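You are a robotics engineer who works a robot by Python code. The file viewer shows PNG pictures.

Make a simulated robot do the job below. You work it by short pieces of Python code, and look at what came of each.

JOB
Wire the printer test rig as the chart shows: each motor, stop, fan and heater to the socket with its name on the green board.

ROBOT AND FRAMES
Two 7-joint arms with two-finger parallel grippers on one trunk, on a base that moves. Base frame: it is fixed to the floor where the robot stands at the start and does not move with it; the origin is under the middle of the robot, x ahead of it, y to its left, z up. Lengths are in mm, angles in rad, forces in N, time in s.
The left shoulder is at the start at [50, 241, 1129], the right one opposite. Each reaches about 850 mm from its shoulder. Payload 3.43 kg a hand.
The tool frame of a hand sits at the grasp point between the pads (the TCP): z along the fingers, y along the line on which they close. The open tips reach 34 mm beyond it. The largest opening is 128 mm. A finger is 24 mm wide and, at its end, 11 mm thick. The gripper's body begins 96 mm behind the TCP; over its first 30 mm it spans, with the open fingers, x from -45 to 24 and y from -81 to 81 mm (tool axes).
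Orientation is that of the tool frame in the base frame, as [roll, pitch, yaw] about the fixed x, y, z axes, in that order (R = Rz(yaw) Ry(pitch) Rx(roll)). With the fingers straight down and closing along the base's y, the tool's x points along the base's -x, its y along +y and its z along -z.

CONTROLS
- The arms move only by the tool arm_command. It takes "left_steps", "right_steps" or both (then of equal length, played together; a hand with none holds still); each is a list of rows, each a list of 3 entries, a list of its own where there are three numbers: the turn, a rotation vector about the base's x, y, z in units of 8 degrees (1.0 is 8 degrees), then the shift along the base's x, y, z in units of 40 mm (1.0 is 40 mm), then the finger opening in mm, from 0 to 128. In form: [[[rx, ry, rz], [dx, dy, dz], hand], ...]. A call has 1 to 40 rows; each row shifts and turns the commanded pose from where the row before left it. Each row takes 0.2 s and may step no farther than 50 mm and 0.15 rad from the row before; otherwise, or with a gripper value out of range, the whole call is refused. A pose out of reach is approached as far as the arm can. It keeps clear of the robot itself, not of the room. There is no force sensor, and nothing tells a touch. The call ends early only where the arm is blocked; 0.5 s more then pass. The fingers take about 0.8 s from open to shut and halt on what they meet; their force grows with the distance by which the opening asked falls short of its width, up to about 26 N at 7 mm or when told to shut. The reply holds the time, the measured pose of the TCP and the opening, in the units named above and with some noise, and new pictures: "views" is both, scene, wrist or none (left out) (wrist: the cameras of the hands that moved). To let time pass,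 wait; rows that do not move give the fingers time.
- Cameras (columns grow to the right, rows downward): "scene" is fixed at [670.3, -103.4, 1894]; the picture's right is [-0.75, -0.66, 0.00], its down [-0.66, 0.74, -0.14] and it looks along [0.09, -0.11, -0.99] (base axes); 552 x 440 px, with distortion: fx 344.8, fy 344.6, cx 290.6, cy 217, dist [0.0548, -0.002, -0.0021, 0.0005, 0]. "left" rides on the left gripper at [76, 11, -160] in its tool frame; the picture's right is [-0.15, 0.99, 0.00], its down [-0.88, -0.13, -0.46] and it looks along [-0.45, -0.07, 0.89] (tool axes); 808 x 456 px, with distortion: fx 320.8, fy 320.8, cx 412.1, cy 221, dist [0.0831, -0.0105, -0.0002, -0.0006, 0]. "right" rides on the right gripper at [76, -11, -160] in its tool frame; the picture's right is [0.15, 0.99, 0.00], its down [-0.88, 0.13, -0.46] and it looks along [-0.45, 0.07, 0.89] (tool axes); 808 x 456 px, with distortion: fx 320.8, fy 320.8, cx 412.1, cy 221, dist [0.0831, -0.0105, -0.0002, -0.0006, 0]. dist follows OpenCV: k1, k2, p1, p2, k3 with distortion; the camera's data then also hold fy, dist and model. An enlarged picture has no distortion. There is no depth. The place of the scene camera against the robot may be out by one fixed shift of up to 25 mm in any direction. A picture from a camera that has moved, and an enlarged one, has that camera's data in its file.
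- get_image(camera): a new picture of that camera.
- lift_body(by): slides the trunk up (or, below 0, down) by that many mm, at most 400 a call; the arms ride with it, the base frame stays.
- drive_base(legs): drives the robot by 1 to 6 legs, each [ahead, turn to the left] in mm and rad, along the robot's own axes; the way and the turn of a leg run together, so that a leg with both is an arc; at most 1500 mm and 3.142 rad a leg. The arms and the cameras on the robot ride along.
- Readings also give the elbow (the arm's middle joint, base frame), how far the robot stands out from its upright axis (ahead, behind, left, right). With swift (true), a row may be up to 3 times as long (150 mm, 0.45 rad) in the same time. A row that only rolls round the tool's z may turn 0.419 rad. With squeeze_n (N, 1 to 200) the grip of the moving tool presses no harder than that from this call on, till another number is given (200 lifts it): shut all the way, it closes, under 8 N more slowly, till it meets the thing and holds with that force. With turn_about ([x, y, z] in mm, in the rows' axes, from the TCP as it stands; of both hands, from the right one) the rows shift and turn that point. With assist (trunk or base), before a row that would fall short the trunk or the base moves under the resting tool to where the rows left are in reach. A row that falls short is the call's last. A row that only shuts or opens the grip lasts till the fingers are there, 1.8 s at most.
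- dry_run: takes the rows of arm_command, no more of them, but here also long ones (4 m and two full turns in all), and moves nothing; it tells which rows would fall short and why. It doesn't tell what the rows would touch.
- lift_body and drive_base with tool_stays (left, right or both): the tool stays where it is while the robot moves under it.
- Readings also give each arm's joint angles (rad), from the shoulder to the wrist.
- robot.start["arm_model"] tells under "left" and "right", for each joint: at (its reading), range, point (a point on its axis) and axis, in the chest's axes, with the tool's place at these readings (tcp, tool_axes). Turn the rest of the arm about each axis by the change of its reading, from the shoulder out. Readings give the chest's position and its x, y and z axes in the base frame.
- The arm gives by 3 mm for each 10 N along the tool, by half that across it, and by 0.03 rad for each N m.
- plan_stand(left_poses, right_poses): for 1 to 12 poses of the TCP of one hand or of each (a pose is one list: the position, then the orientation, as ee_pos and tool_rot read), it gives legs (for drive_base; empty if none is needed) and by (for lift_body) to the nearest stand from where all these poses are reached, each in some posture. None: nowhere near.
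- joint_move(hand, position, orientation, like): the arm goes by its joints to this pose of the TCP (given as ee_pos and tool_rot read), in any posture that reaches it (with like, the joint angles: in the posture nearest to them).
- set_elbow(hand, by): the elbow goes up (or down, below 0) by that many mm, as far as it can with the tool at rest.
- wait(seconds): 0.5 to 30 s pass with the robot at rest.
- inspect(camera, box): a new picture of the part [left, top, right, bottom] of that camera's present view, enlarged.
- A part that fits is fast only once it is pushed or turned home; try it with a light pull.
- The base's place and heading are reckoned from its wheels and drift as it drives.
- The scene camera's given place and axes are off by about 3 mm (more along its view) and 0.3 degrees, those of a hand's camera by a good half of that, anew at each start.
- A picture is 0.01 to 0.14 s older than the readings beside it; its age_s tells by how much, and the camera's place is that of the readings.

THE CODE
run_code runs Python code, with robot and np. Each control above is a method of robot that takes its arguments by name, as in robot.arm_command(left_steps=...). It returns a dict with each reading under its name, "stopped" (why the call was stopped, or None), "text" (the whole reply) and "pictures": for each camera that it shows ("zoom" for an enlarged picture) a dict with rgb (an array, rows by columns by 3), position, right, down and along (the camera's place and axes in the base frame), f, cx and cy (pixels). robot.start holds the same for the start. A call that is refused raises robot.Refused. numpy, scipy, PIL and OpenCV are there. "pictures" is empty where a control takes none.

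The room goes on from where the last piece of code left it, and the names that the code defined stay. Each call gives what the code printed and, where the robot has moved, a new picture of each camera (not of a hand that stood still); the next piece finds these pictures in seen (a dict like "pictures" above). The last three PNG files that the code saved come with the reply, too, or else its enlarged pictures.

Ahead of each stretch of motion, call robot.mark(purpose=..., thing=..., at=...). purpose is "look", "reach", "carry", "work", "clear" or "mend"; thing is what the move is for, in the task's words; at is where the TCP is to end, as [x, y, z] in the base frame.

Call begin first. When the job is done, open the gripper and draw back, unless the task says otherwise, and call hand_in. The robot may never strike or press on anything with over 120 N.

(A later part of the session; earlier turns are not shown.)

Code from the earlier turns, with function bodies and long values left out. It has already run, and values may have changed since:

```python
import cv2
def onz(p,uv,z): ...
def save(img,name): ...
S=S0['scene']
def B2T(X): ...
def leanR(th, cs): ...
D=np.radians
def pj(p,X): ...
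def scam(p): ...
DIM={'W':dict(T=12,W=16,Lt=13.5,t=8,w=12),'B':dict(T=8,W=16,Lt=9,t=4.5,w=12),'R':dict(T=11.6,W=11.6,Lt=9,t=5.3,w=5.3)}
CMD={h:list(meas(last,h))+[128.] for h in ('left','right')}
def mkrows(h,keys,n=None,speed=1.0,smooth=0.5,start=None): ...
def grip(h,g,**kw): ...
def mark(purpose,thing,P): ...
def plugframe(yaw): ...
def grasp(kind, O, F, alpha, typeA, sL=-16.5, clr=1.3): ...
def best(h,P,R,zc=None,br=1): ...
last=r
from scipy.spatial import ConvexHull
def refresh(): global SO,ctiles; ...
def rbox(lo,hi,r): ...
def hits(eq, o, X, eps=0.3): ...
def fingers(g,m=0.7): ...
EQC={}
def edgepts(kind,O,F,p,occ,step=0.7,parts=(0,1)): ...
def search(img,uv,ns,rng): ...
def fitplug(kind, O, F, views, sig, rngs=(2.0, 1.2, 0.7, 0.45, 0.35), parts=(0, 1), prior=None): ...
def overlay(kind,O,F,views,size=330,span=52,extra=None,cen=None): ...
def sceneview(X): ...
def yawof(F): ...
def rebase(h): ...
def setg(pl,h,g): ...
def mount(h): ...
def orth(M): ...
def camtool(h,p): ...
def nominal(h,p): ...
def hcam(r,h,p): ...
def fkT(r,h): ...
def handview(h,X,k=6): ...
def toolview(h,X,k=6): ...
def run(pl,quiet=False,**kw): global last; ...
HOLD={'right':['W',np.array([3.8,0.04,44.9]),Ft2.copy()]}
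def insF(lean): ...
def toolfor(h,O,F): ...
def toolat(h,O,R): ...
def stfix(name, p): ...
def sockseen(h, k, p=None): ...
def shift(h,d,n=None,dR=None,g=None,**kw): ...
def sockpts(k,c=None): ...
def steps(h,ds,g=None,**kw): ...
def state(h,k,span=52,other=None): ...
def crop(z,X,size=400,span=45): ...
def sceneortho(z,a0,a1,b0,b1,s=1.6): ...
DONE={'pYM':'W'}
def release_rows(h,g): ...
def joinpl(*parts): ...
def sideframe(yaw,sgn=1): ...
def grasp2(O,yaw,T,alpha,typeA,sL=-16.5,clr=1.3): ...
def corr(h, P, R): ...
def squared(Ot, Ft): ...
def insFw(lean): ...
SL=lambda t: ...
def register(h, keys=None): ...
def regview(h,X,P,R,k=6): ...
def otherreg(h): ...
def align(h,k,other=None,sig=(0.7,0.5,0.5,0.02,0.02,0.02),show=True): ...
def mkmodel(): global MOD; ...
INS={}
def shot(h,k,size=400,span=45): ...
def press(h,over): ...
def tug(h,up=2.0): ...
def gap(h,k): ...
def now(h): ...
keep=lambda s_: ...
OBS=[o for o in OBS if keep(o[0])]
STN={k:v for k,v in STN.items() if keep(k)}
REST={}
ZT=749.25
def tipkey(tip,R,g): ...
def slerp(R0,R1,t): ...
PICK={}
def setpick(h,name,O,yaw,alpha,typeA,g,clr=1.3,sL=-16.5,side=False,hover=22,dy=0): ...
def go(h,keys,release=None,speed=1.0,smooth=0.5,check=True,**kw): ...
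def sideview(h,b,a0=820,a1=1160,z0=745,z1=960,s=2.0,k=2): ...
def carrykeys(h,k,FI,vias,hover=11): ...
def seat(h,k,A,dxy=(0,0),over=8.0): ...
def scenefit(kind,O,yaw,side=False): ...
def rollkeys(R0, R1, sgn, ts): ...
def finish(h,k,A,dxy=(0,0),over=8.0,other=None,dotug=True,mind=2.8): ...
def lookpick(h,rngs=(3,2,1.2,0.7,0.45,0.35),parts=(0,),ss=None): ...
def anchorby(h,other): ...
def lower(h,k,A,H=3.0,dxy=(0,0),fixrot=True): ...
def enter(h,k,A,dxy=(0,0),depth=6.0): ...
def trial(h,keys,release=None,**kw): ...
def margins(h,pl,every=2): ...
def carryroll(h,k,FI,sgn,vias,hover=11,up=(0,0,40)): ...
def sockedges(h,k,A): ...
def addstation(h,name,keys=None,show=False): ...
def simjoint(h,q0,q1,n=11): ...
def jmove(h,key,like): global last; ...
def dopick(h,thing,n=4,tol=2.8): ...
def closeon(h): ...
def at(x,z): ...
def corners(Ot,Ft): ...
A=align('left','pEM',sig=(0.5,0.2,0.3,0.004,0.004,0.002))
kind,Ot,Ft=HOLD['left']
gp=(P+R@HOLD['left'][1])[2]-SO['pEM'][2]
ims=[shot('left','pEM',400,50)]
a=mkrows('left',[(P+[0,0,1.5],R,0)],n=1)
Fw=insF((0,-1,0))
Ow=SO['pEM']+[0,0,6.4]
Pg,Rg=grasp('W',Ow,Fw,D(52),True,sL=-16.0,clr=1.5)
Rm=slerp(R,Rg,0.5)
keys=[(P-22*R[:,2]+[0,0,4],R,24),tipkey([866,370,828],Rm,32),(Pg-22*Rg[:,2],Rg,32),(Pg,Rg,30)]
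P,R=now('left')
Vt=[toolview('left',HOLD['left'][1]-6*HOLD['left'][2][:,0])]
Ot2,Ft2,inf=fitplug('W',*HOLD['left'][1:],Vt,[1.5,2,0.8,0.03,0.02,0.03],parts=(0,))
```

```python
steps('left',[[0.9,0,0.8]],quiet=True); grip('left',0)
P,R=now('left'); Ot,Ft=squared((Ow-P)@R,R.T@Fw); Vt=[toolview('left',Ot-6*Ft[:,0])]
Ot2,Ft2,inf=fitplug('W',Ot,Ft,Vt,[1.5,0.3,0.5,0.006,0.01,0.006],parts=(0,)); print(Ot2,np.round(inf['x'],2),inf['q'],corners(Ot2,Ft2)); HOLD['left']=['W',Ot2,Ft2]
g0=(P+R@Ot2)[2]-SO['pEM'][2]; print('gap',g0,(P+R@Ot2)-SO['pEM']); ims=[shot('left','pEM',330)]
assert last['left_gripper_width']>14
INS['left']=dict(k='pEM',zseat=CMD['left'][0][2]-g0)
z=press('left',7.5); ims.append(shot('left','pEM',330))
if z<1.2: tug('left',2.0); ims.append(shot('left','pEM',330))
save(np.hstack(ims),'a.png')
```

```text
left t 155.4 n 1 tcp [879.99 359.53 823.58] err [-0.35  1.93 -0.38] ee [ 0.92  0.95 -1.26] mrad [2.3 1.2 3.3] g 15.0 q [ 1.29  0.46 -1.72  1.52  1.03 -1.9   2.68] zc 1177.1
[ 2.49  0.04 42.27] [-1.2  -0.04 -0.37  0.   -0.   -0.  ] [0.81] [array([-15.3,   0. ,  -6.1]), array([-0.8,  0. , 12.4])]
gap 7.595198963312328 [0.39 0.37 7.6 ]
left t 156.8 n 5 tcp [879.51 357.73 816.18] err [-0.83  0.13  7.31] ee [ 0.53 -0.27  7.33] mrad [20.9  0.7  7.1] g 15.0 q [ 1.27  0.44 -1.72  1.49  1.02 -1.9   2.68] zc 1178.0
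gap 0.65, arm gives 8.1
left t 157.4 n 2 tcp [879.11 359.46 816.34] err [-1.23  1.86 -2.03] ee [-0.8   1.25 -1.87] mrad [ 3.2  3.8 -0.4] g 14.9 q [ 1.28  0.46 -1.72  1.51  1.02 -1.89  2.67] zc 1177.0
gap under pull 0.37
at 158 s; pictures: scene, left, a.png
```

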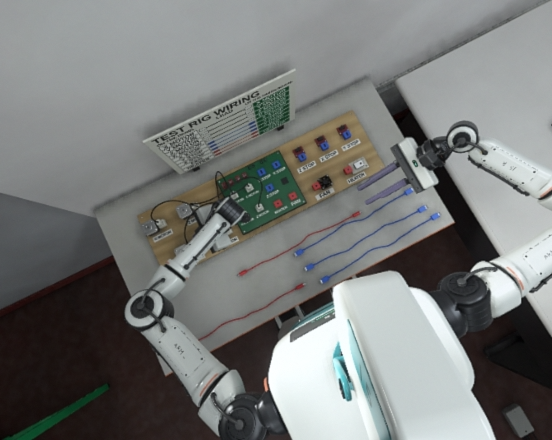

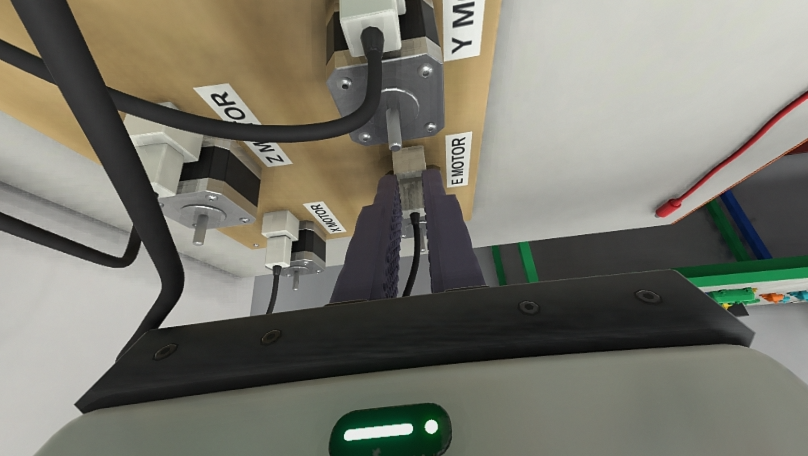

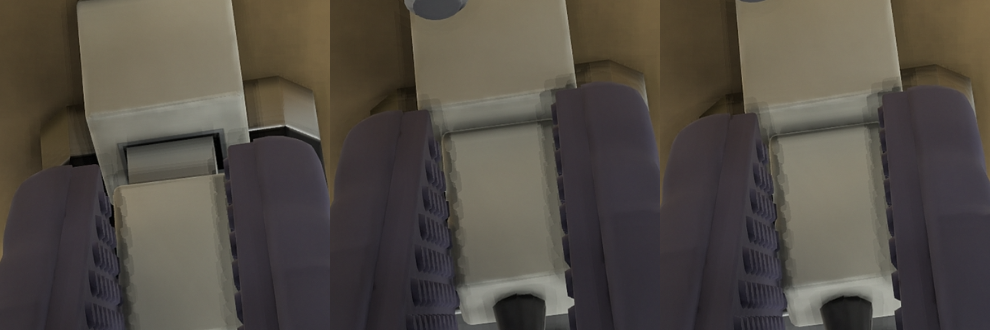

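```python
DONE['pEM']='W'
P,R,_=CMD['left']; RLw=leanR(D(45),-1); PLw=np.array([780,250,1000.])
keys=[(P-80*R[:,2]+[-8,0,10],R,28),tipkey([820,290,960],slerp(R,RLw,0.35),26),(PLw,RLw,24)]
mark('clear','let go of the plug in the E MOTOR socket',PLw)
go('left',keys,release=28)
save(sceneortho(800,560,1140,-420,520,1.3),'a.png')
```

```text
left t 161.4 n 15 tcp [780.3  249.66 998.36] err [ 0.3  -0.34 -1.64] ee [ 1.03 -0.81 -0.8 ] mrad [ 1.5 -0.6  0.7] g 23.8 q [ 1.35  1.27 -1.37  2.14  2.08 -1.02  2.27] zc 1180.9
at 161 s; pictures: scene, left, a.png
```

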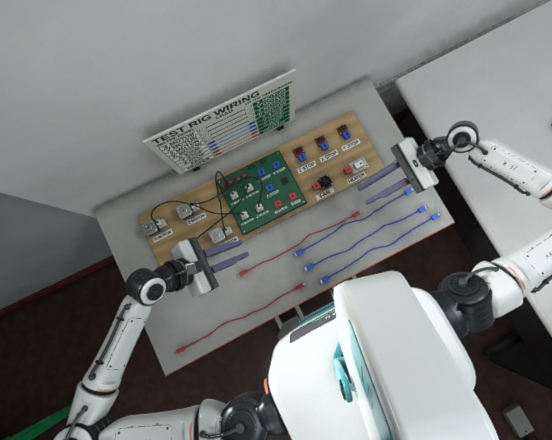

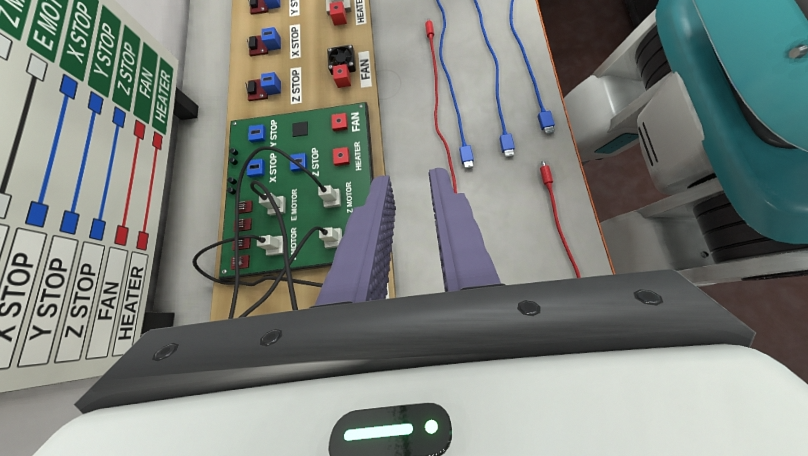

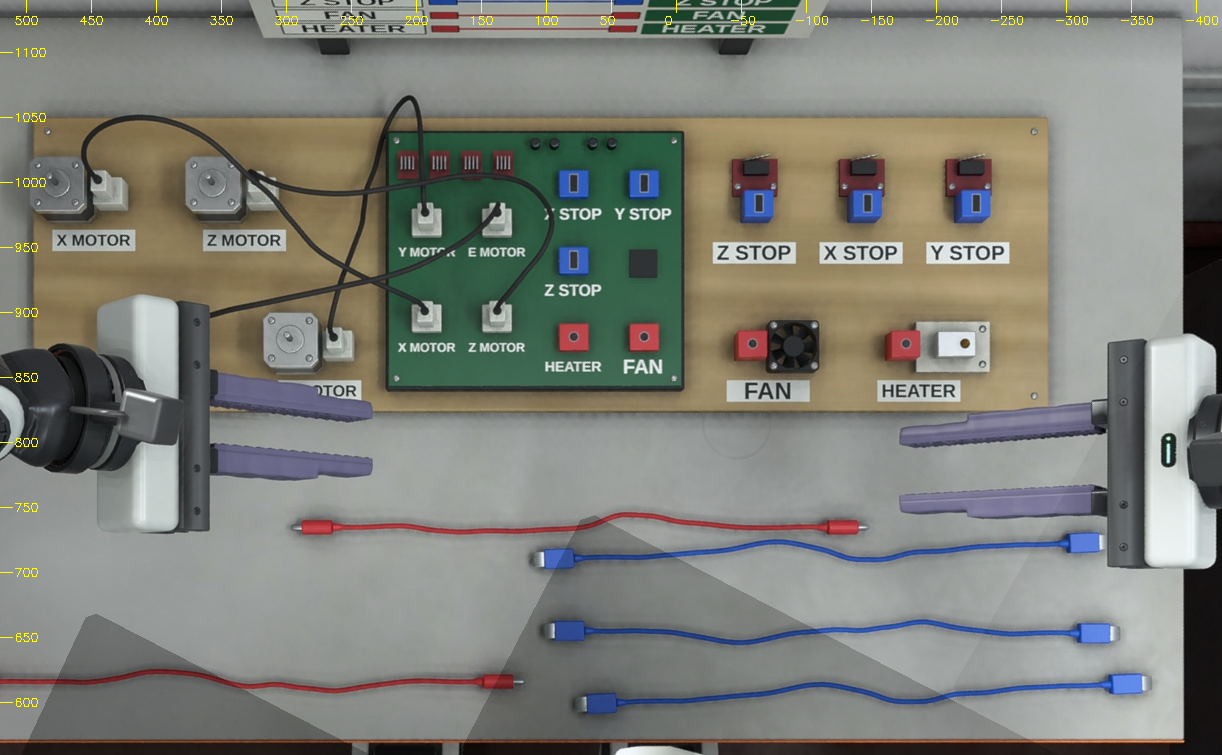

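```python
def tidy():
    global OBS,STN
    OBS=[o for o in OBS if keep(o[0])]; STN={k:v for k,v in STN.items() if keep(k)}
tidy()
hk=setpick('right','B1L',*REST['B1L'],55,True,22,clr=0.6,sL=-15.5,dy=-1.0)
Pi,Ri=grasp('B',SO['pZS']-[0,0,6],insF((0,1,0)),D(55),True); print(best('right',Pi,Ri))
mark('reach','blue plug of the Z STOP lead',hk[0])
go('right',[tipkey([715,55,850],hk[1],22),hk])
im=lookpick('right',parts=(0,)); save(np.hstack([im,crop(handview('right',PICK['right']['O'])[0],PICK['right']['O'],330,45)]),'a.png')
```

```text
((array([ 1.26, -0.19, -1.6 ,  0.43, -2.21,  1.69, -0.89]), array([ 335.77, -162.58,  -93.12]), np.float64(0.21030832034798014)), np.float64(604.4367645991437))
right t 163.9 n 9 tcp [712.55  62.08 799.3 ] err [ 0.62 -0.32 -1.68] ee [ 1.1  -0.6  -0.68] mrad [2.1 0.7 0.6] g 22.9 q [ 0.47  0.92 -1.16  2.03 -1.56  0.67 -1.02] zc 1180.7
plug [711.54 100.38 753.89] 91.9 off anchor [ 1.39 -0.01  0.64  0.   -0.   -0.  ] q [0.99] reg [-0.27 -0.41 -0.08] 2
at 164 s; pictures: scene, right, a.png
```

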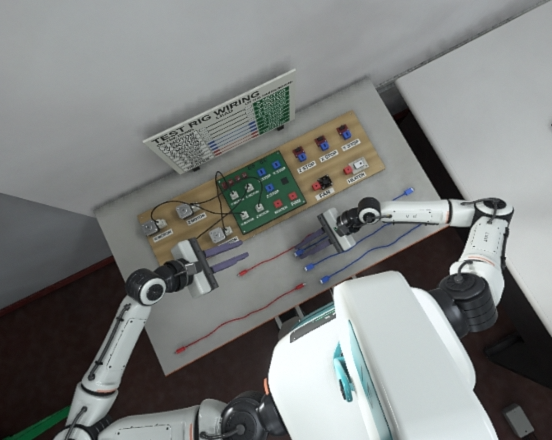

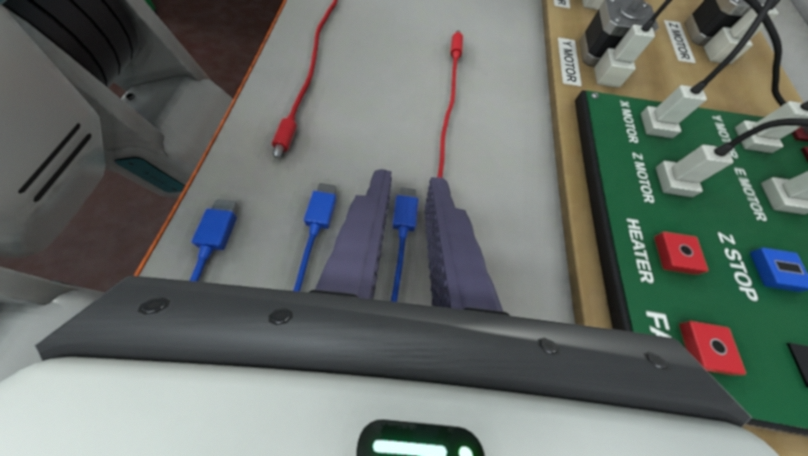

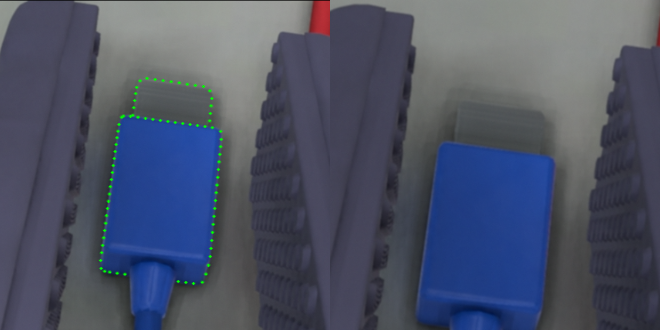

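```python
d=PICK['right']; P2,R2,x2,rs2=otherreg('left'); print(x2,rs2)
occ=[d['P']+f@d['R'].T for f in fingers(23)]
V=[(regview('right',d['O'],d['P'],d['R']),occ),(regview('left',d['O'],P2,R2),occ)]
B0=MOD['B']
for T in (8,8.5,9,10):
    m=rbox((-24,-8,-T/2),(0,8,T/2),1.0); MOD['B']=[m[ConvexHull(m).vertices],B0[1]]; EQC.pop('B',None)
    O1,F1,inf=fitplug('B',np.r_[d['O'][:2],ZT+T/2],plugframe(d['yaw']),V,[2,2,1,0.005,0.005,0.05],parts=(0,),rngs=(1.5,1,0.7,0.5))
    e=[np.sqrt(np.median((((pj(p,O1+X@F1.T)-tg)*ns).sum(1)/k)**2)) for p,X,ns,tg,w,k,_ in inf['data']]
    print(T,O1,'bottom',O1[2]-T/2,inf['q'],np.round(e,3))
MOD['B']=B0; EQC.pop('B',None)
O1,F1,inf=fitplug('B',d['O'],plugframe(d['yaw']),V,[2,2,1,0.005,0.005,0.05],parts=(0,),rngs=(1.5,1,0.7,0.5))
save(np.hstack([overlay('B',O1,F1,V,size=450,span=45),crop(V[1][0],O1,450,35)]),'a.png')
```

```text
[ 0.09  0.58 -0.07  0.15 -0.1  -0.25] [('bXS', 0.2), ('bYS', 0.2), ('bH', 0.4), ('bF', 0.2), ('pZS', 0.3), ('pXS', 0.2), ('pF', 0.3)]
8 [711.61 100.45 753.73] bottom 749.7346729206906 [0.98, 0.79] [0.06 0.16]
8.5 [711.6  100.47 753.56] bottom 749.3111712533827 [1.0, 0.77] [0.04 0.17]
9 [711.59 100.51 753.36] bottom 748.8554077115003 [1.0, 0.7] [0.04 0.19]
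10 [711.58 100.49 752.82] bottom 747.8246800080082 [0.96, 0.49] [0.03 0.26]
at 164 s; pictures: a.png
```

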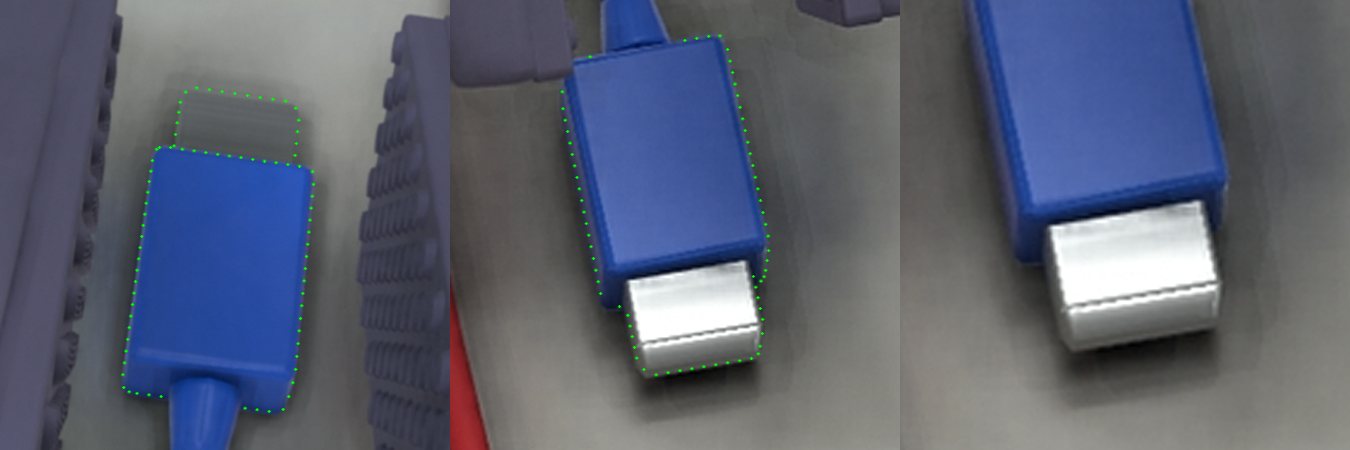

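```python
m=rbox((-24,-8,-4.25),(0,8,4.25),1.0); MOD['B']=[m[ConvexHull(m).vertices],B0[1]]; EQC.pop('B',None); DIM['B']['T']=8.5
d['T']=8.5; d['anchor']=np.array([711.6,100.45,ZT+4.25]); d['clr']=0.3
lookpick('right',ss=0.7)
im=dopick('right','blue plug of the Z STOP lead'); save(im,'b.png'); print(corners(*HOLD['right'][1:]))
keys=carrykeys('right','pZS',insF((0,1,0)),[([725,25,880],0.45),([880,-35,890],0.9),([985,-66,850],1)],hover=11)
keys[0]=toolat('right',CMD['right'][0]+CMD['right'][1]@HOLD['right'][1]+[0,-8,45],CMD['right'][1])+(0,)
pl=trial('right',keys+[(keys[-1][0]-[0,0,28],keys[-1][1],0)],speed=0.9)
```

```text
plug [711.55 100.4  753.7 ] 91.9 off anchor [-0.05  0.05  0.2   0.    0.   -0.  ] q [1.0] reg [-0.26 -0.41 -0.09] 2
right t 165.0 n 4 tcp [712.61  63.63 781.11] err [ 1.23 -0.9   0.46] ee [ 0.69 -1.07  0.96] mrad [ 5.8 -0.9  6.2] g 22.8 q [ 0.45  0.89 -1.17  1.97 -1.55  0.65 -1.08] zc 1180.8
plug [711.31 100.39 753.43] 91.9 off anchor [-0.05  0.3  -0.07 -0.   -0.    0.  ] q [1.0] reg [-0.15 -0.42 -0.53] 1
in tool [-1.07  0.23 46.04] want [ 0.36  1.   44.4 ] low corner above table 2.4
opening 15.1
held [-0.4  -0.2  46.44] [ 0.72  0.2   0.32 -0.    0.    0.  ] [0.8]
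[array([-16.7,  -0.2,  -2.2]), array([-3.3, -0.2, 17.1])]
18 every row is in reach
at 166 s; pictures: scene, right, b.png
```

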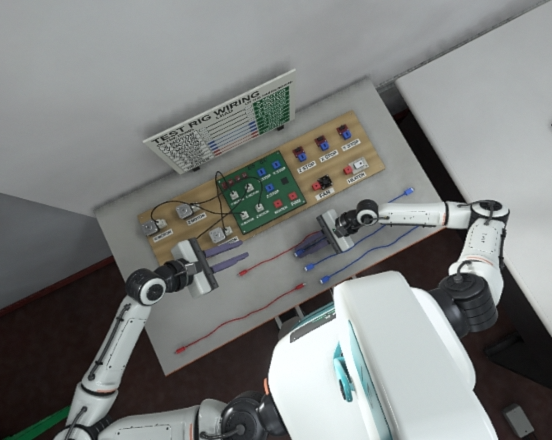

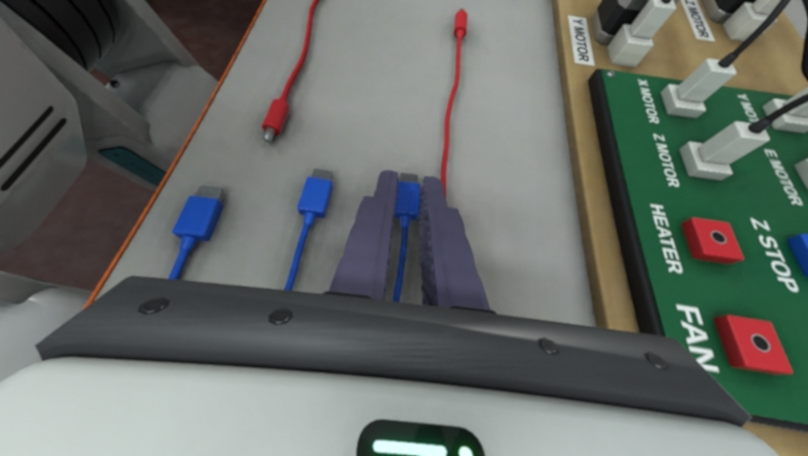

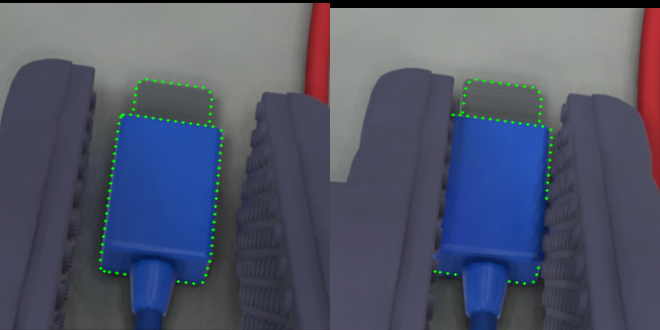

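```python
go('right',keys,speed=0.9)
A=align('right','pZS','left',sig=(1.0,0.4,0.6,0.006,0.01,0.006)); e=sockedges('right','pZS',A)
```

```text
right t 169.9 n 18 tcp [989.87 -41.49 838.16] err [ 0.42 -1.45 -1.11] ee [ 0.68 -0.77  0.43] mrad [-1.3 -0.9 -1.4] g 15.0 q [ 1.41 -0.16 -1.97  0.55 -1.79  1.65 -0.81] zc 1182.3
reg [ 0.3   0.24  0.25 -1.18  0.29  0.7 ] [('bYS', 0.4), ('pZS', 0.5), ('pF', 0.5), ('pH', 0.4)]
own   [ 0.01  0.08  0.53 -0.   -0.01  0.  ] [0.94] tip-sock [ 0.63 -0.67 10.19]
Traceback (most recent call last):
  File "code99", line 3, in <module>
    A=align('right','pZS','left',sig=(1.0,0.4,0.6,0.006,0.01,0.006)); e=sockedges('right','pZS',A)
  File "code44", line 30, in align
    O3,F3,inf=fitplug(kind,O3,F3,V,sig,prior=(Ow,Fw)); print('both ',np.round(inf['x'],2),inf['q'],'tip-sock',O3+Lt*F3[:,0]-SO[k],'other reg',x2[:3],len(rs2))
              ~~~~~~~^^^^^^^^^^^^^^^^^^^^^^^^^^^^^^^^
  File "code23", line 68, in fitplug
    X,ns,pi=edgepts(kind,O,F,p,occ,parts=parts); k=p['f']/np.linalg.norm(O-p['position']); uv=pj(p,O+X@F.T)
                                                                                                     ~^~~~
ValueError: matmul: Input operand 1 has a mismatch in its core dimension 0, with gufunc signature (n?,k),(k,m?)->(n?,m?) (size 3 is different from 0)
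at 170 s; pictures: scene, right, 1208_zoom.png, 1211_zoom.png, 1213_zoom.png
```

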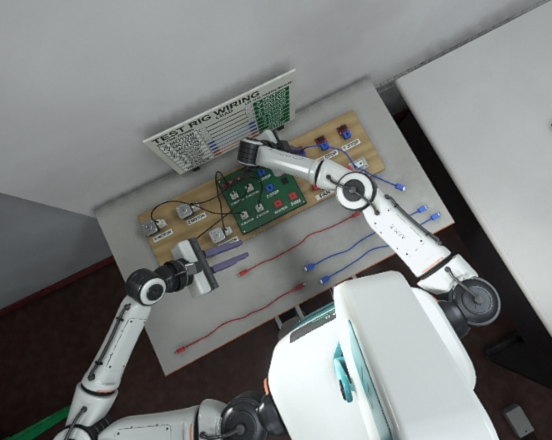

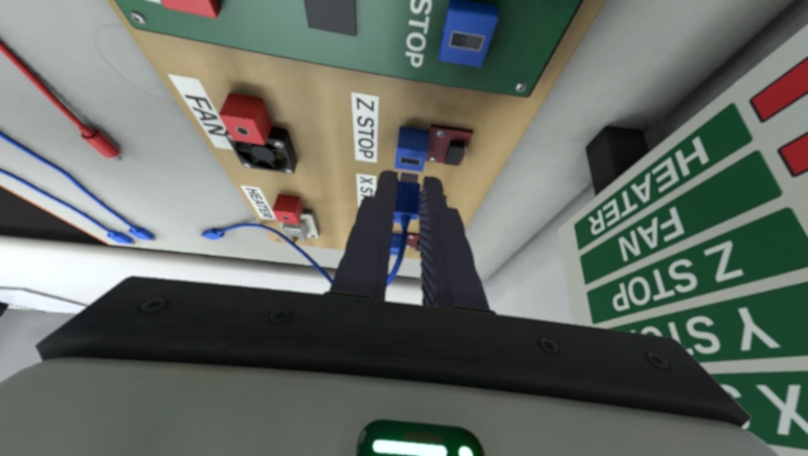

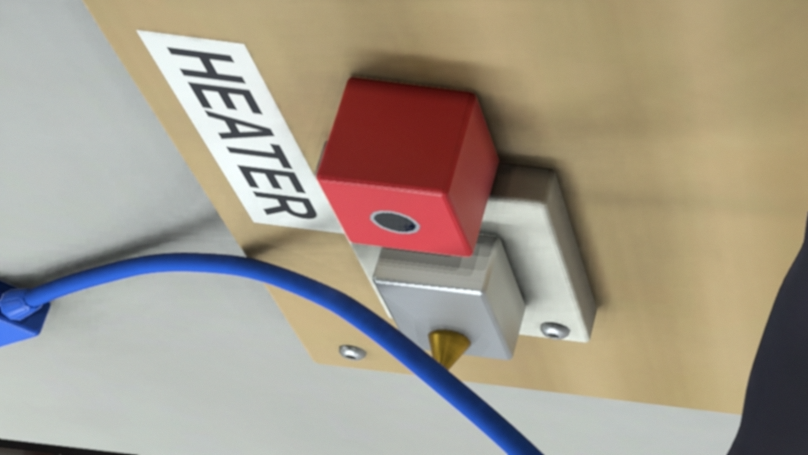

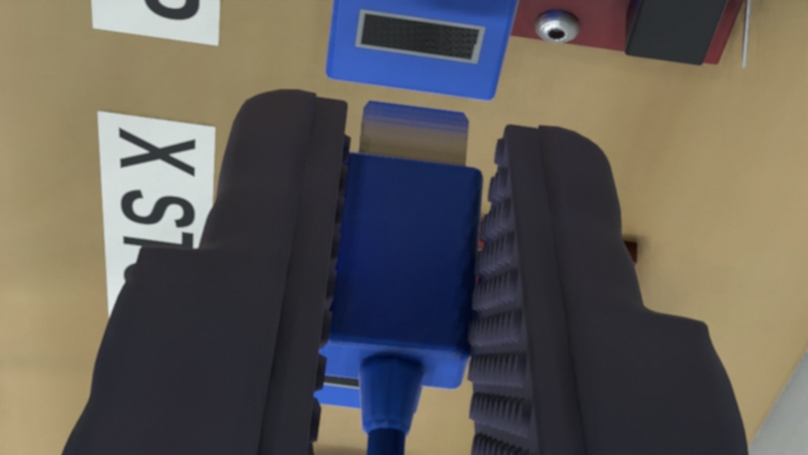

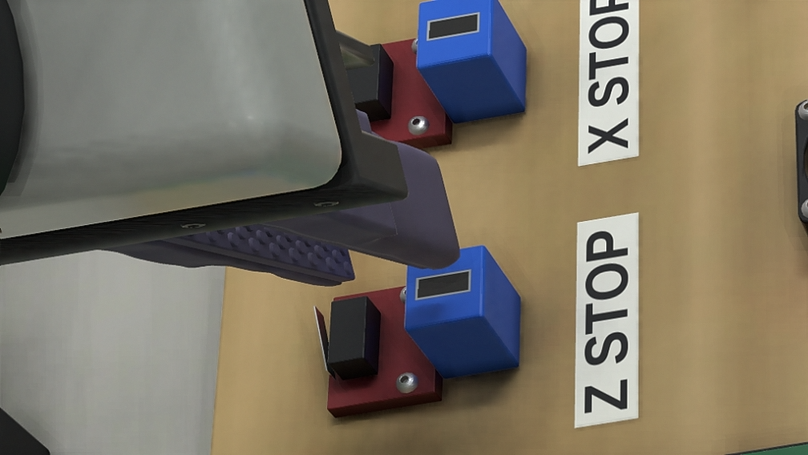

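```python
_ep=edgepts
def edgepts(kind,O,F,p,occ,step=0.7,parts=(0,1)):
    X,ns,pi=_ep(kind,O,F,p,occ,step,parts)
    if len(X)==0: return np.zeros((1,3))+[0,0,1e4],np.array([[1.,0]]),np.zeros(1)
    return X,ns,pi
A=align('right','pZS',sig=(1.0,0.4,0.5,0.006,0.008,0.006),show=False); e=sockedges('right','pZS',A); print(A['Ot'],corners(A['Ot'],A['Ft']))
occ=[A['P']+f@A['R'].T for f in fingers(16.5)]
save(overlay('B',A['O'],A['F'],[(regview('right',A['O'],A['P'],A['R']),occ),(sceneview(A['O'])[0],[])],size=520,span=56,extra=sockpts('pZS'),cen=A['O']),'a.png')
```

```text
reg [ 0.3   0.24  0.25 -1.18  0.3   0.69] [('bYS', 0.4), ('pZS', 0.5), ('pF', 0.5), ('pH', 0.4)]
own   [ 0.11  0.07  0.38 -0.   -0.01  0.  ] [0.93] tip-sock [ 0.65 -0.85 10.09]
socket seen (array([0.01, 0.14, 0.  ]), array([13.2,  5.5]))
tilt (deg, a b) [-0.07  0.41] yaw 0.049186429691254974
socket edges: offset [0.01 0.1 ] support a,b [22. 48.] rms 0.06
[-0.03 -0.28 46.32] [array([-16.8,  -0.2,  -2.4]), array([-3.2, -0.3, 16.7])]
at 170 s; pictures: a.png
```

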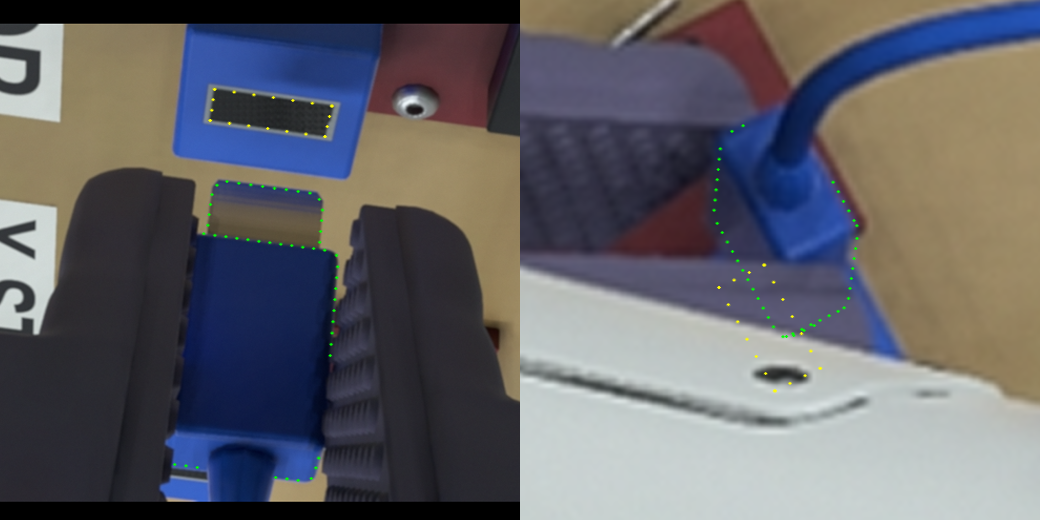

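```python
def second(h,k,A,e,H=3.5,other=None):
    lower(h,k,A,H=H,dxy=(0,0) if e is None else 0.7*e)
    A=align(h,k,other,sig=(0.5,0.25,0.3,0.004,0.004,0.004),show=False); e=sockedges(h,k,A)
    e=np.zeros(2) if e is None else e
    assert np.abs((A['tip']-SO[k])[:2]-e).max()<2.0
    return A,e
A,e=second('right','pZS',A,e)
d_=enter('right','pZS',A,dxy=e,depth=5.0)
save(shot('right','pZS',440),'a.png')
```

```text
right t 171.0 n 3 tcp [989.28 -40.32 831.64] err [ 0.53 -1.53 -0.85] ee [ 0.62 -1.46 -0.79] mrad [ 5.5  0.8 -0.8] g 15.0 q [ 1.39 -0.17 -1.97  0.52 -1.79  1.64 -0.82] zc 1182.3
reg [ 0.34  0.1   0.21 -0.54  0.14 -0.1 ] [('bYS', 0.4), ('pZS', 0.9), ('pF', 0.4), ('pH', 0.2)]
own   [-0.09 -0.02  0.11 -0.   -0.    0.  ] [0.84] tip-sock [0.09 0.31 3.62]
socket seen (array([0.1 , 0.05, 0.  ]), array([12.8,  5.6]))
tilt (deg, a b) [-0.14  0.55] yaw 0.08765400315720032
socket edges: offset [0.01 0.05] support a,b [22. 36.] rms 0.06
right t 172.1 n 4 tcp [989.17 -40.75 824.39] err [ 0.5  -1.7   0.52] ee [ 1.33 -1.71  1.22] mrad [ 3.3 -0.4 -3.1] g 15.0 q [ 1.37 -0.19 -1.98  0.48 -1.8   1.63 -0.83] zc 1182.4
depth reached 3.8 of 5.0 commanded
at 172 s; pictures: scene, right, a.png
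```

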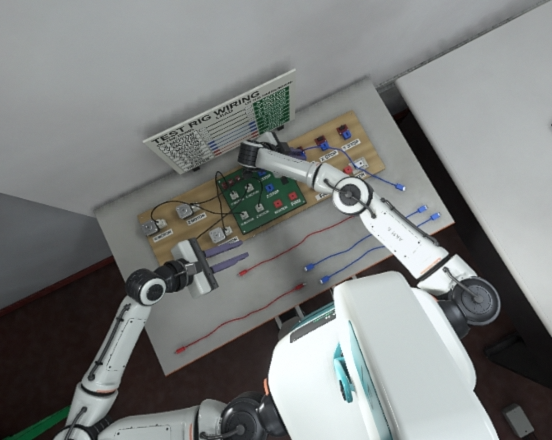

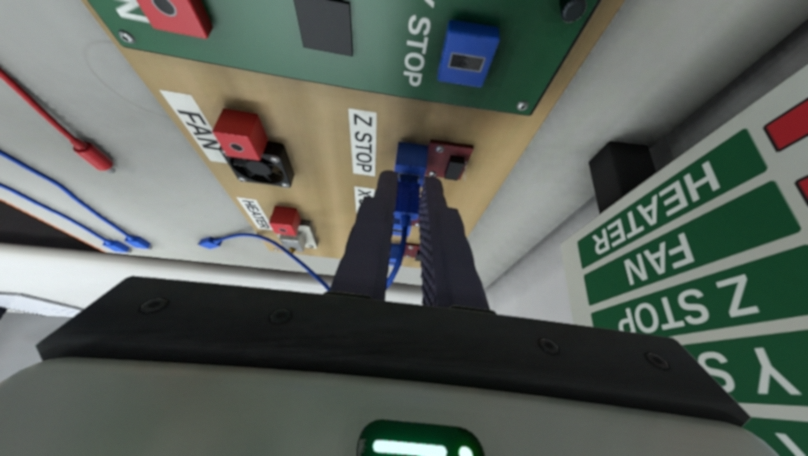

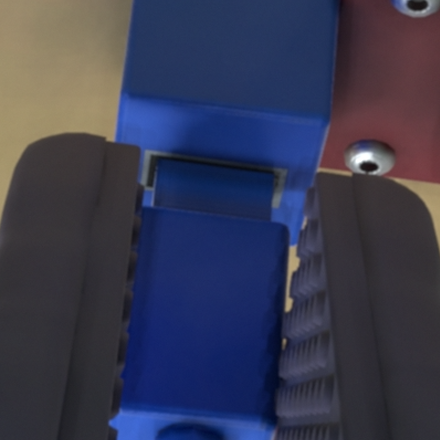

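```python
z=press('right',6.0); ims=[shot('right','pZS',400)]; g=gap('right','pZS')
save(np.hstack(ims),'a.png')
```

```text
right t 173.1 n 4 tcp [989.55 -40.15 817.42] err [ 0.87 -1.1   3.54] ee [ 0.98 -0.23  4.72] mrad [-7.2 -2.2 -5.3] g 15.0 q [ 1.34 -0.22 -1.99  0.4  -1.81  1.62 -0.86] zc 1181.8
gap -1.49, arm gives 4.5
registered shoulder-socket [ 0.42 -0.24 -1.18] refit [ 0.34 -0.26 -0.64] q [0.8] n 4
at 173 s; pictures: scene, right, a.png
```

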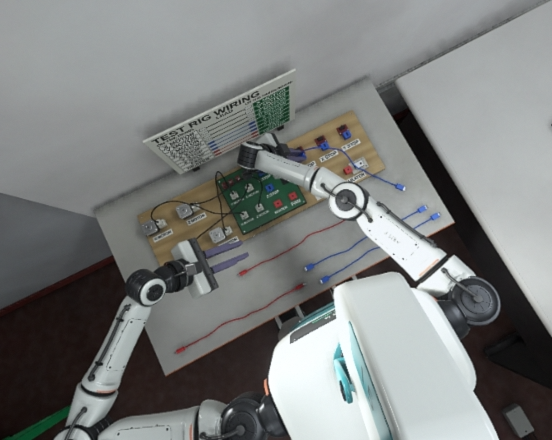

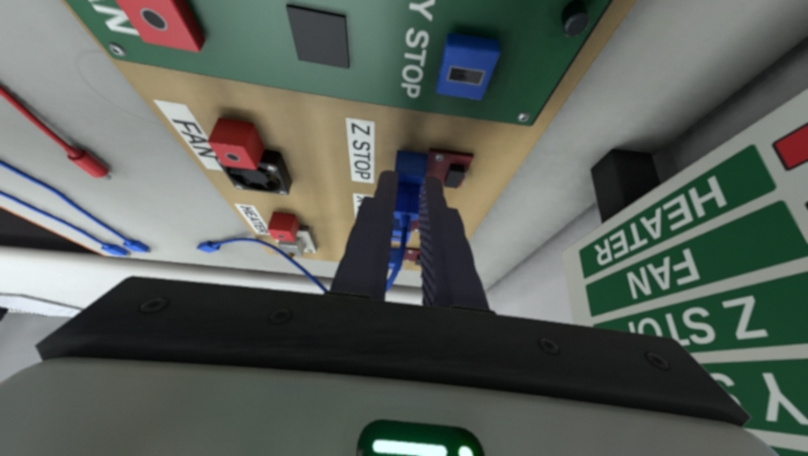

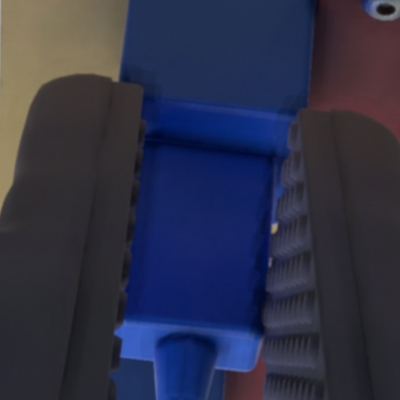

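```python
tug('right',0.8); ims=[shot('right','pZS',400)]; gap('right','pZS')
c=B2T(onz(scam(S),(403,189),754)); print(c)
ims.append(sceneortho(757,680,930,-400,-150,1.6)[:400]); ims.append(crop(sceneview(c)[0],c,400,70))
save(np.hstack(ims),'a.png')
```

```text
right t 173.9 n 2 tcp [989.76 -40.4  817.67] err [ 1.09 -1.35 -3.01] ee [ 0.93 -0.68 -1.68] mrad [ 4.2  0.1 -0.7] g 15.0 q [ 1.36 -0.2  -1.98  0.46 -1.8   1.62 -0.84] zc 1181.4
gap under pull -1.55
registered shoulder-socket [ 0.42 -0.25 -1.17] refit [ 0.34 -0.31 -0.29] q [0.8] n 4
[ 740.41 -319.56  754.  ]
at 174 s; pictures: scene, a.png
```

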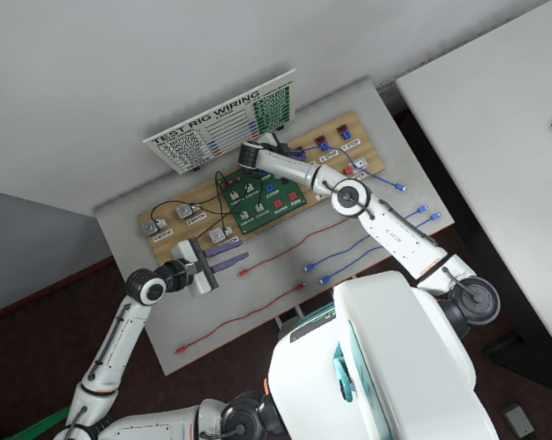

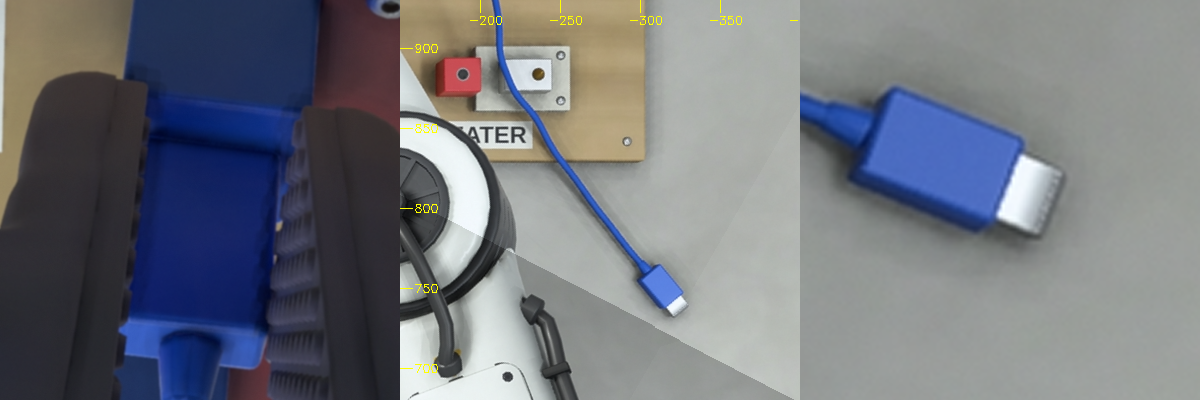

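```python
DONE['pZS']='B'
def dopick(h,thing,n=4,tol=2.8):
    d=PICK[h]; Pg,Rg=grasp2(d['O'],d['yaw'],d['T'],d['alpha'],d['typeA'],d['sL'],d['clr']); Pg=Pg+[d['dy'],0,0]
    mark('reach',thing,Pg); ez=(d['P']-CMD[h][0])[2]
    dz=min(0,0.7*(ez+0.2))     # after a long move the hand hangs low; that fades on the slow way down
    run({h:mkrows(h,[(CMD[h][0]+Pg-d['P']+[0,0,dz],Rg@d['R'].T@CMD[h][1],d['g'])],n=n)})
    im0=lookpick(h,rngs=(2,1.5,1.0,0.7,0.45,0.35)); P,R=d['P'],d['R']
    Ot,Ft=(d['O1']-P)@R,R.T@d['F1']; Pg,Rg=grasp2(d['O'],d['yaw'],d['T'],d['alpha'],d['typeA'],d['sL'],d['clr']); want=(d['O']-Pg-[d['dy'],0,0])@Rg
    low=min((P+R@np.array([x,0,34]))[2] for x in (11.75,-11.75))-d['O'][2]+d['T']/2
    print('in tool',Ot,'want',want,'low corner above table %.1f'%low)
    if np.linalg.norm(Ot-want)>tol or d['q']<0.6 or low>2.6: save(im0,'a.png'); raise RuntimeError('check the grasp')
    return np.hstack([im0,closeon(h)])
O1,yw,im=scenefit('B',[742,-320],-139)
hk=setpick('right','B1R',O1,yw,47,False,28,clr=0.7,sL=-16)
P,R,_=CMD['right']
keys=[(P+[0,6,30],R,26),(P+[-20,4,90],R,26),tipkey([880,-190,945],slerp(R,hk[1],0.45),28),tipkey([770,-295,860],slerp(R,hk[1],0.95),28),hk]
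mark('clear','let go of the plug in the Z STOP socket, on to the other plug of its lead',hk[0])
go('right',keys,release=26)
im2=lookpick('right'); save(np.hstack([cv2.resize(im,(330,330)),im2]),'a.png')
```

```text
scene fit [ 741.95 -321.16  753.5 ] -141.2 [0.74]
right t 177.6 n 14 tcp [ 767.37 -300.37  801.93] err [-0.16  0.18 -1.8 ] ee [-0.08  0.61 -0.53] mrad [-0.6  4.6 -2. ] g 27.9 q [ 1.55  0.66 -2.28  1.39 -1.43  1.68  0.  ] zc 1178.0
plug [ 741.97 -320.41  752.23] -140.4 off anchor [-0.49 -0.57 -1.27 -0.   -0.    0.01] q [0.97] reg [0. 0. 0.] 0
at 178 s; pictures: scene, right, a.png
```

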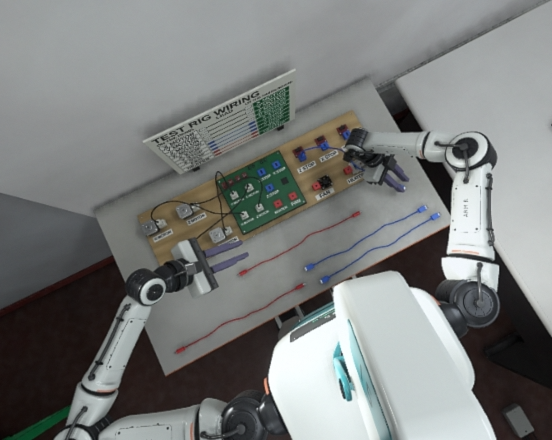

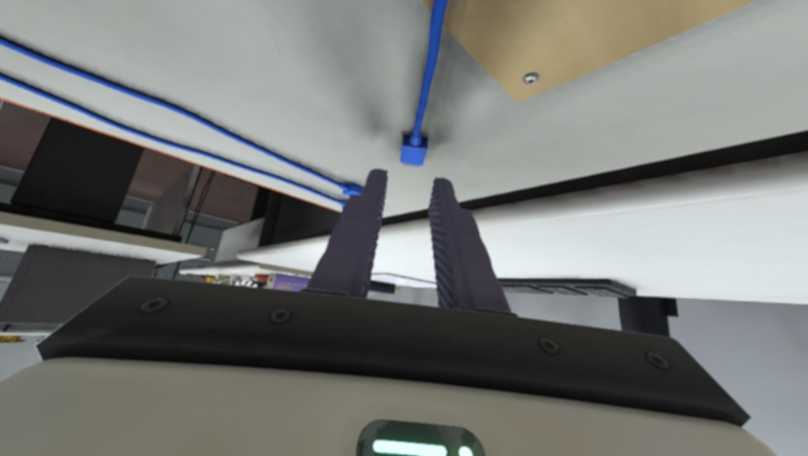

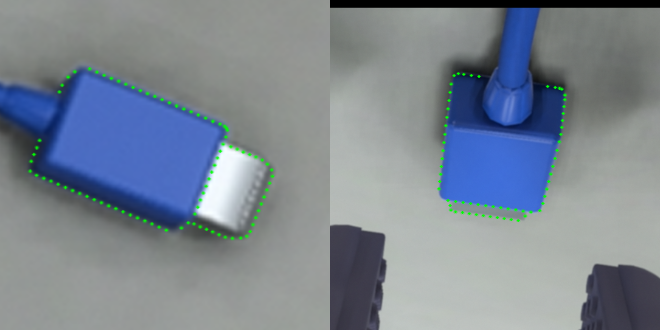

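```python
def dopick(h,thing,n=4,tol=2.8):
    d=PICK[h]; Pg,Rg=grasp2(d['O'],d['yaw'],d['T'],d['alpha'],d['typeA'],d['sL'],d['clr']); Pg=Pg+[d['dy'],0,0]
    mark('reach',thing,Pg); ez=(d['P']-CMD[h][0])[2]-(d['O'][2]-d['anchor'][2])
    dz=min(0,0.7*(ez+0.1))     # after a long move the hand hangs low; that fades on the slow way down
    run({h:mkrows(h,[(CMD[h][0]+Pg-d['P']+[0,0,dz],Rg@d['R'].T@CMD[h][1],d['g'])],n=n)})
    im0=lookpick(h,rngs=(2,1.5,1.0,0.7,0.45,0.35)); P,R=d['P'],d['R']
    Ot,Ft=(d['O1']-P)@R,R.T@d['F1']; Pg,Rg=grasp2(d['O'],d['yaw'],d['T'],d['alpha'],d['typeA'],d['sL'],d['clr']); want=(d['O']-Pg-[d['dy'],0,0])@Rg
    low=min((P+R@np.array([x,0,34]))[2] for x in (11.75,-11.75))-d['O'][2]+d['T']/2
    print('in tool',Ot,'want',want,'low corner above table %.1f'%low)
    if np.linalg.norm(Ot-want)>tol or d['q']<0.6 or low>2.6: save(im0,'a.png'); raise RuntimeError('check the grasp')
    return np.hstack([im0,closeon(h)])
im=dopick('right','second blue plug of the Z STOP lead'); save(im,'b.png'); print(corners(*HOLD['right'][1:]))
keys=carrykeys('right','bZS',insF((0,-1,0)),[([765,-240,870],0.35),([785,-70,900],0.8),([880,65,890],1),([942,77,850],1)],hover=11)
keys[0]=toolat('right',CMD['right'][0]+CMD['right'][1]@HOLD['right'][1]+[8,10,45],CMD['right'][1])+(0,)
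go('right',keys,speed=0.9)
A=align('right','bZS','left',sig=(1.0,0.4,0.6,0.006,0.008,0.006)); e=sockedges('right','bZS',A)
```

```text
right t 178.6 n 4 tcp [ 768.02 -300.51  781.08] err [ 0.59 -0.88 -0.88] ee [ 0.19 -0.46 -0.66] mrad [-5.3  2.  -2.6] g 27.8 q [ 1.47  0.65 -2.23  1.35 -1.49  1.67  0.  ] zc 1177.9
plug [ 742.02 -321.77  753.26] -140.2 off anchor [ 0.33  0.52 -0.24  0.   -0.    0.  ] q [1.0] reg [0. 0. 0.] 0
in tool [-2.52 -0.34 43.54] want [-1.76  0.   43.28] low corner above table 0.3
opening 15.2
held [-3.04  0.03 43.36] [ 0.23  0.03  0.5   0.   -0.    0.  ] [0.94]
[array([-0.8, -0. , 12.8]), array([-17. ,  -0. ,  -4.4])]
right t 183.8 n 20 tcp [945.5   49.94 835.49] err [ 1.09 -0.61 -1.46] ee [ 1.49 -0.47  0.55] mrad [ 3.4  1.4 -1.1] g 15.2 q [ 1.28  0.56 -1.66  1.27 -1.    0.86 -1.21] zc 1178.2
reg [ 0.22 -0.68  0.12  0.01 -0.14  0.85] [('bXS', 0.5), ('bH', 0.3), ('bF', 0.9)]
own   [-0.5  -0.02  0.19  0.   -0.01  0.  ] [0.94] tip-sock [ 1.25 -1.43 10.25]
both  [ 0.45  0.05 -0.19 -0.   -0.01  0.  ] [0.9, 0.79] tip-sock [ 1.32 -1.04  9.3 ] other reg [ 0.09  0.58 -0.07] 7
socket seen (array([ 0.04, -0.9 ,  0.  ]), array([12.9,  3.8]))
tilt (deg, a b) [ 0.03 -0.39] yaw 0.020334589398997523
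socket edges: offset [ 0.03 -0.1 ] support a,b [ 7. 23.] rms 0.04
at 184 s; pictures: scene, right, b.png, a.png
```

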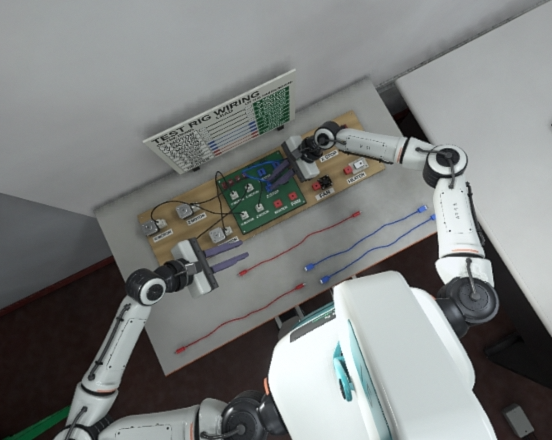

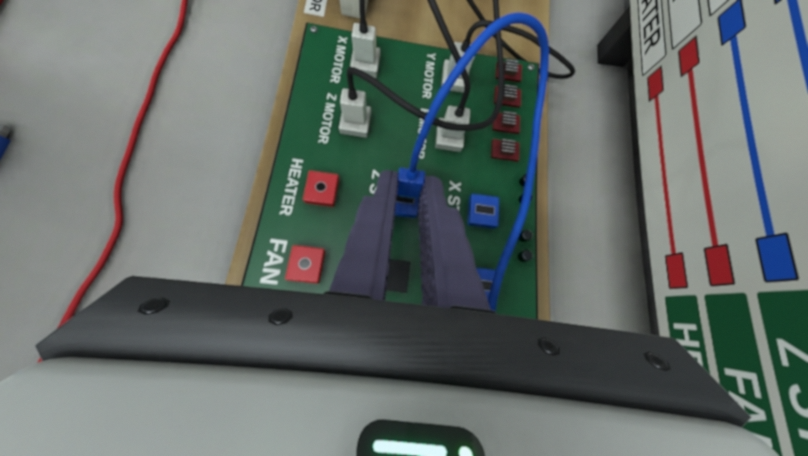

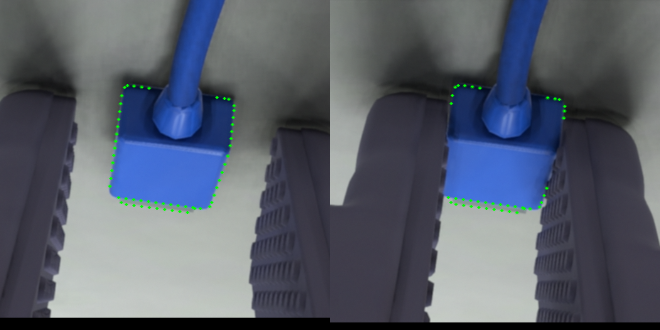

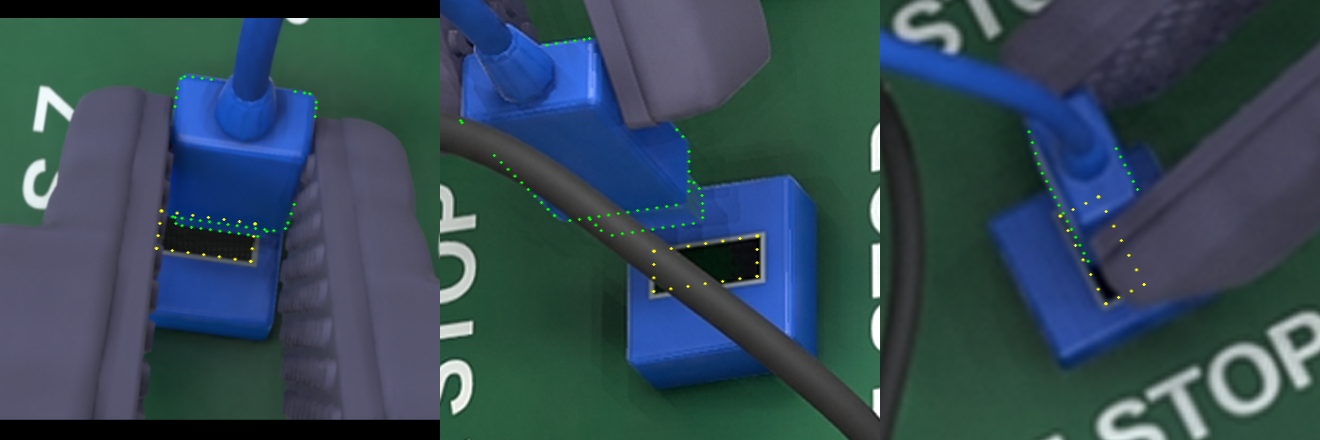

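```python
def finish(h,k,A,dxy=(0,0),over=None,other=None,depth=None,mind=None):
    kind=HOLD[h][0]; over=over or {'W':7.5,'B':6.0,'R':6.0}[kind]; depth=depth or {'W':6.,'B':5.,'R':5.}[kind]; mind=mind or {'W':2.8,'B':2.3,'R':2.3}[kind]
    d=enter(h,k,A,dxy=dxy,depth=depth); ims=[shot(h,k,330)]
    if d>mind:
        z=press(h,over); ims.append(shot(h,k,330)); g=gap(h,k)
        if min(z,g)<0.6:
            INS[h]['zseat']+=min(0.5*(z+g),0); tug(h,2.0); ims.append(shot(h,k,330)); gap(h,k)
    if other: ims.append(shot(other,k,330,span=60))
    save(np.hstack(ims),'a.png')
A,e=second('right','bZS',A,e,other='left')
finish('right','bZS',A,dxy=e,other='left')
```

```text
right t 184.7 n 3 tcp [943.99  50.41 830.01] err [ 0.84 -0.83 -0.95] ee [ 1.44 -1.33 -0.06] mrad [-4.1  0.4 -0.7] g 15.2 q [ 1.27  0.56 -1.66  1.26 -1.    0.85 -1.22] zc 1178.2
reg [ 0.31 -0.36  0.48  0.05 -0.01  0.29] [('bXS', 0.2), ('bH', 0.7), ('bF', 1.0)]
own   [-0.18 -0.01  0.09  0.   -0.    0.  ] [0.9] tip-sock [-0.08 -0.41  4.34]
both  [-0.45  0.01  0.19  0.   -0.    0.  ] [0.9, 0.7] tip-sock [-0.06 -0.5   4.62] other reg [ 0.09  0.58 -0.07] 7
socket seen (array([-0.27, -1.55,  0.  ]), array([13.4,  2.7]))
tilt (deg, a b) [ 0.12 -0.52] yaw 0.004177141900911861
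socket edges: offset [-0.06 -0.07] support a,b [11. 24.] rms 0.04
right t 185.8 n 4 tcp [944.7   51.37 823.82] err [ 1.56 -0.28  2.47] ee [1.4  0.05 3.55] mrad [ 3.5 -4.8 -1.4] g 15.2 q [ 1.25  0.55 -1.65  1.25 -1.    0.84 -1.24] zc 1178.3
depth reached 1.8 of 5.0 commanded
at 186 s; pictures: scene, right, a.png
```

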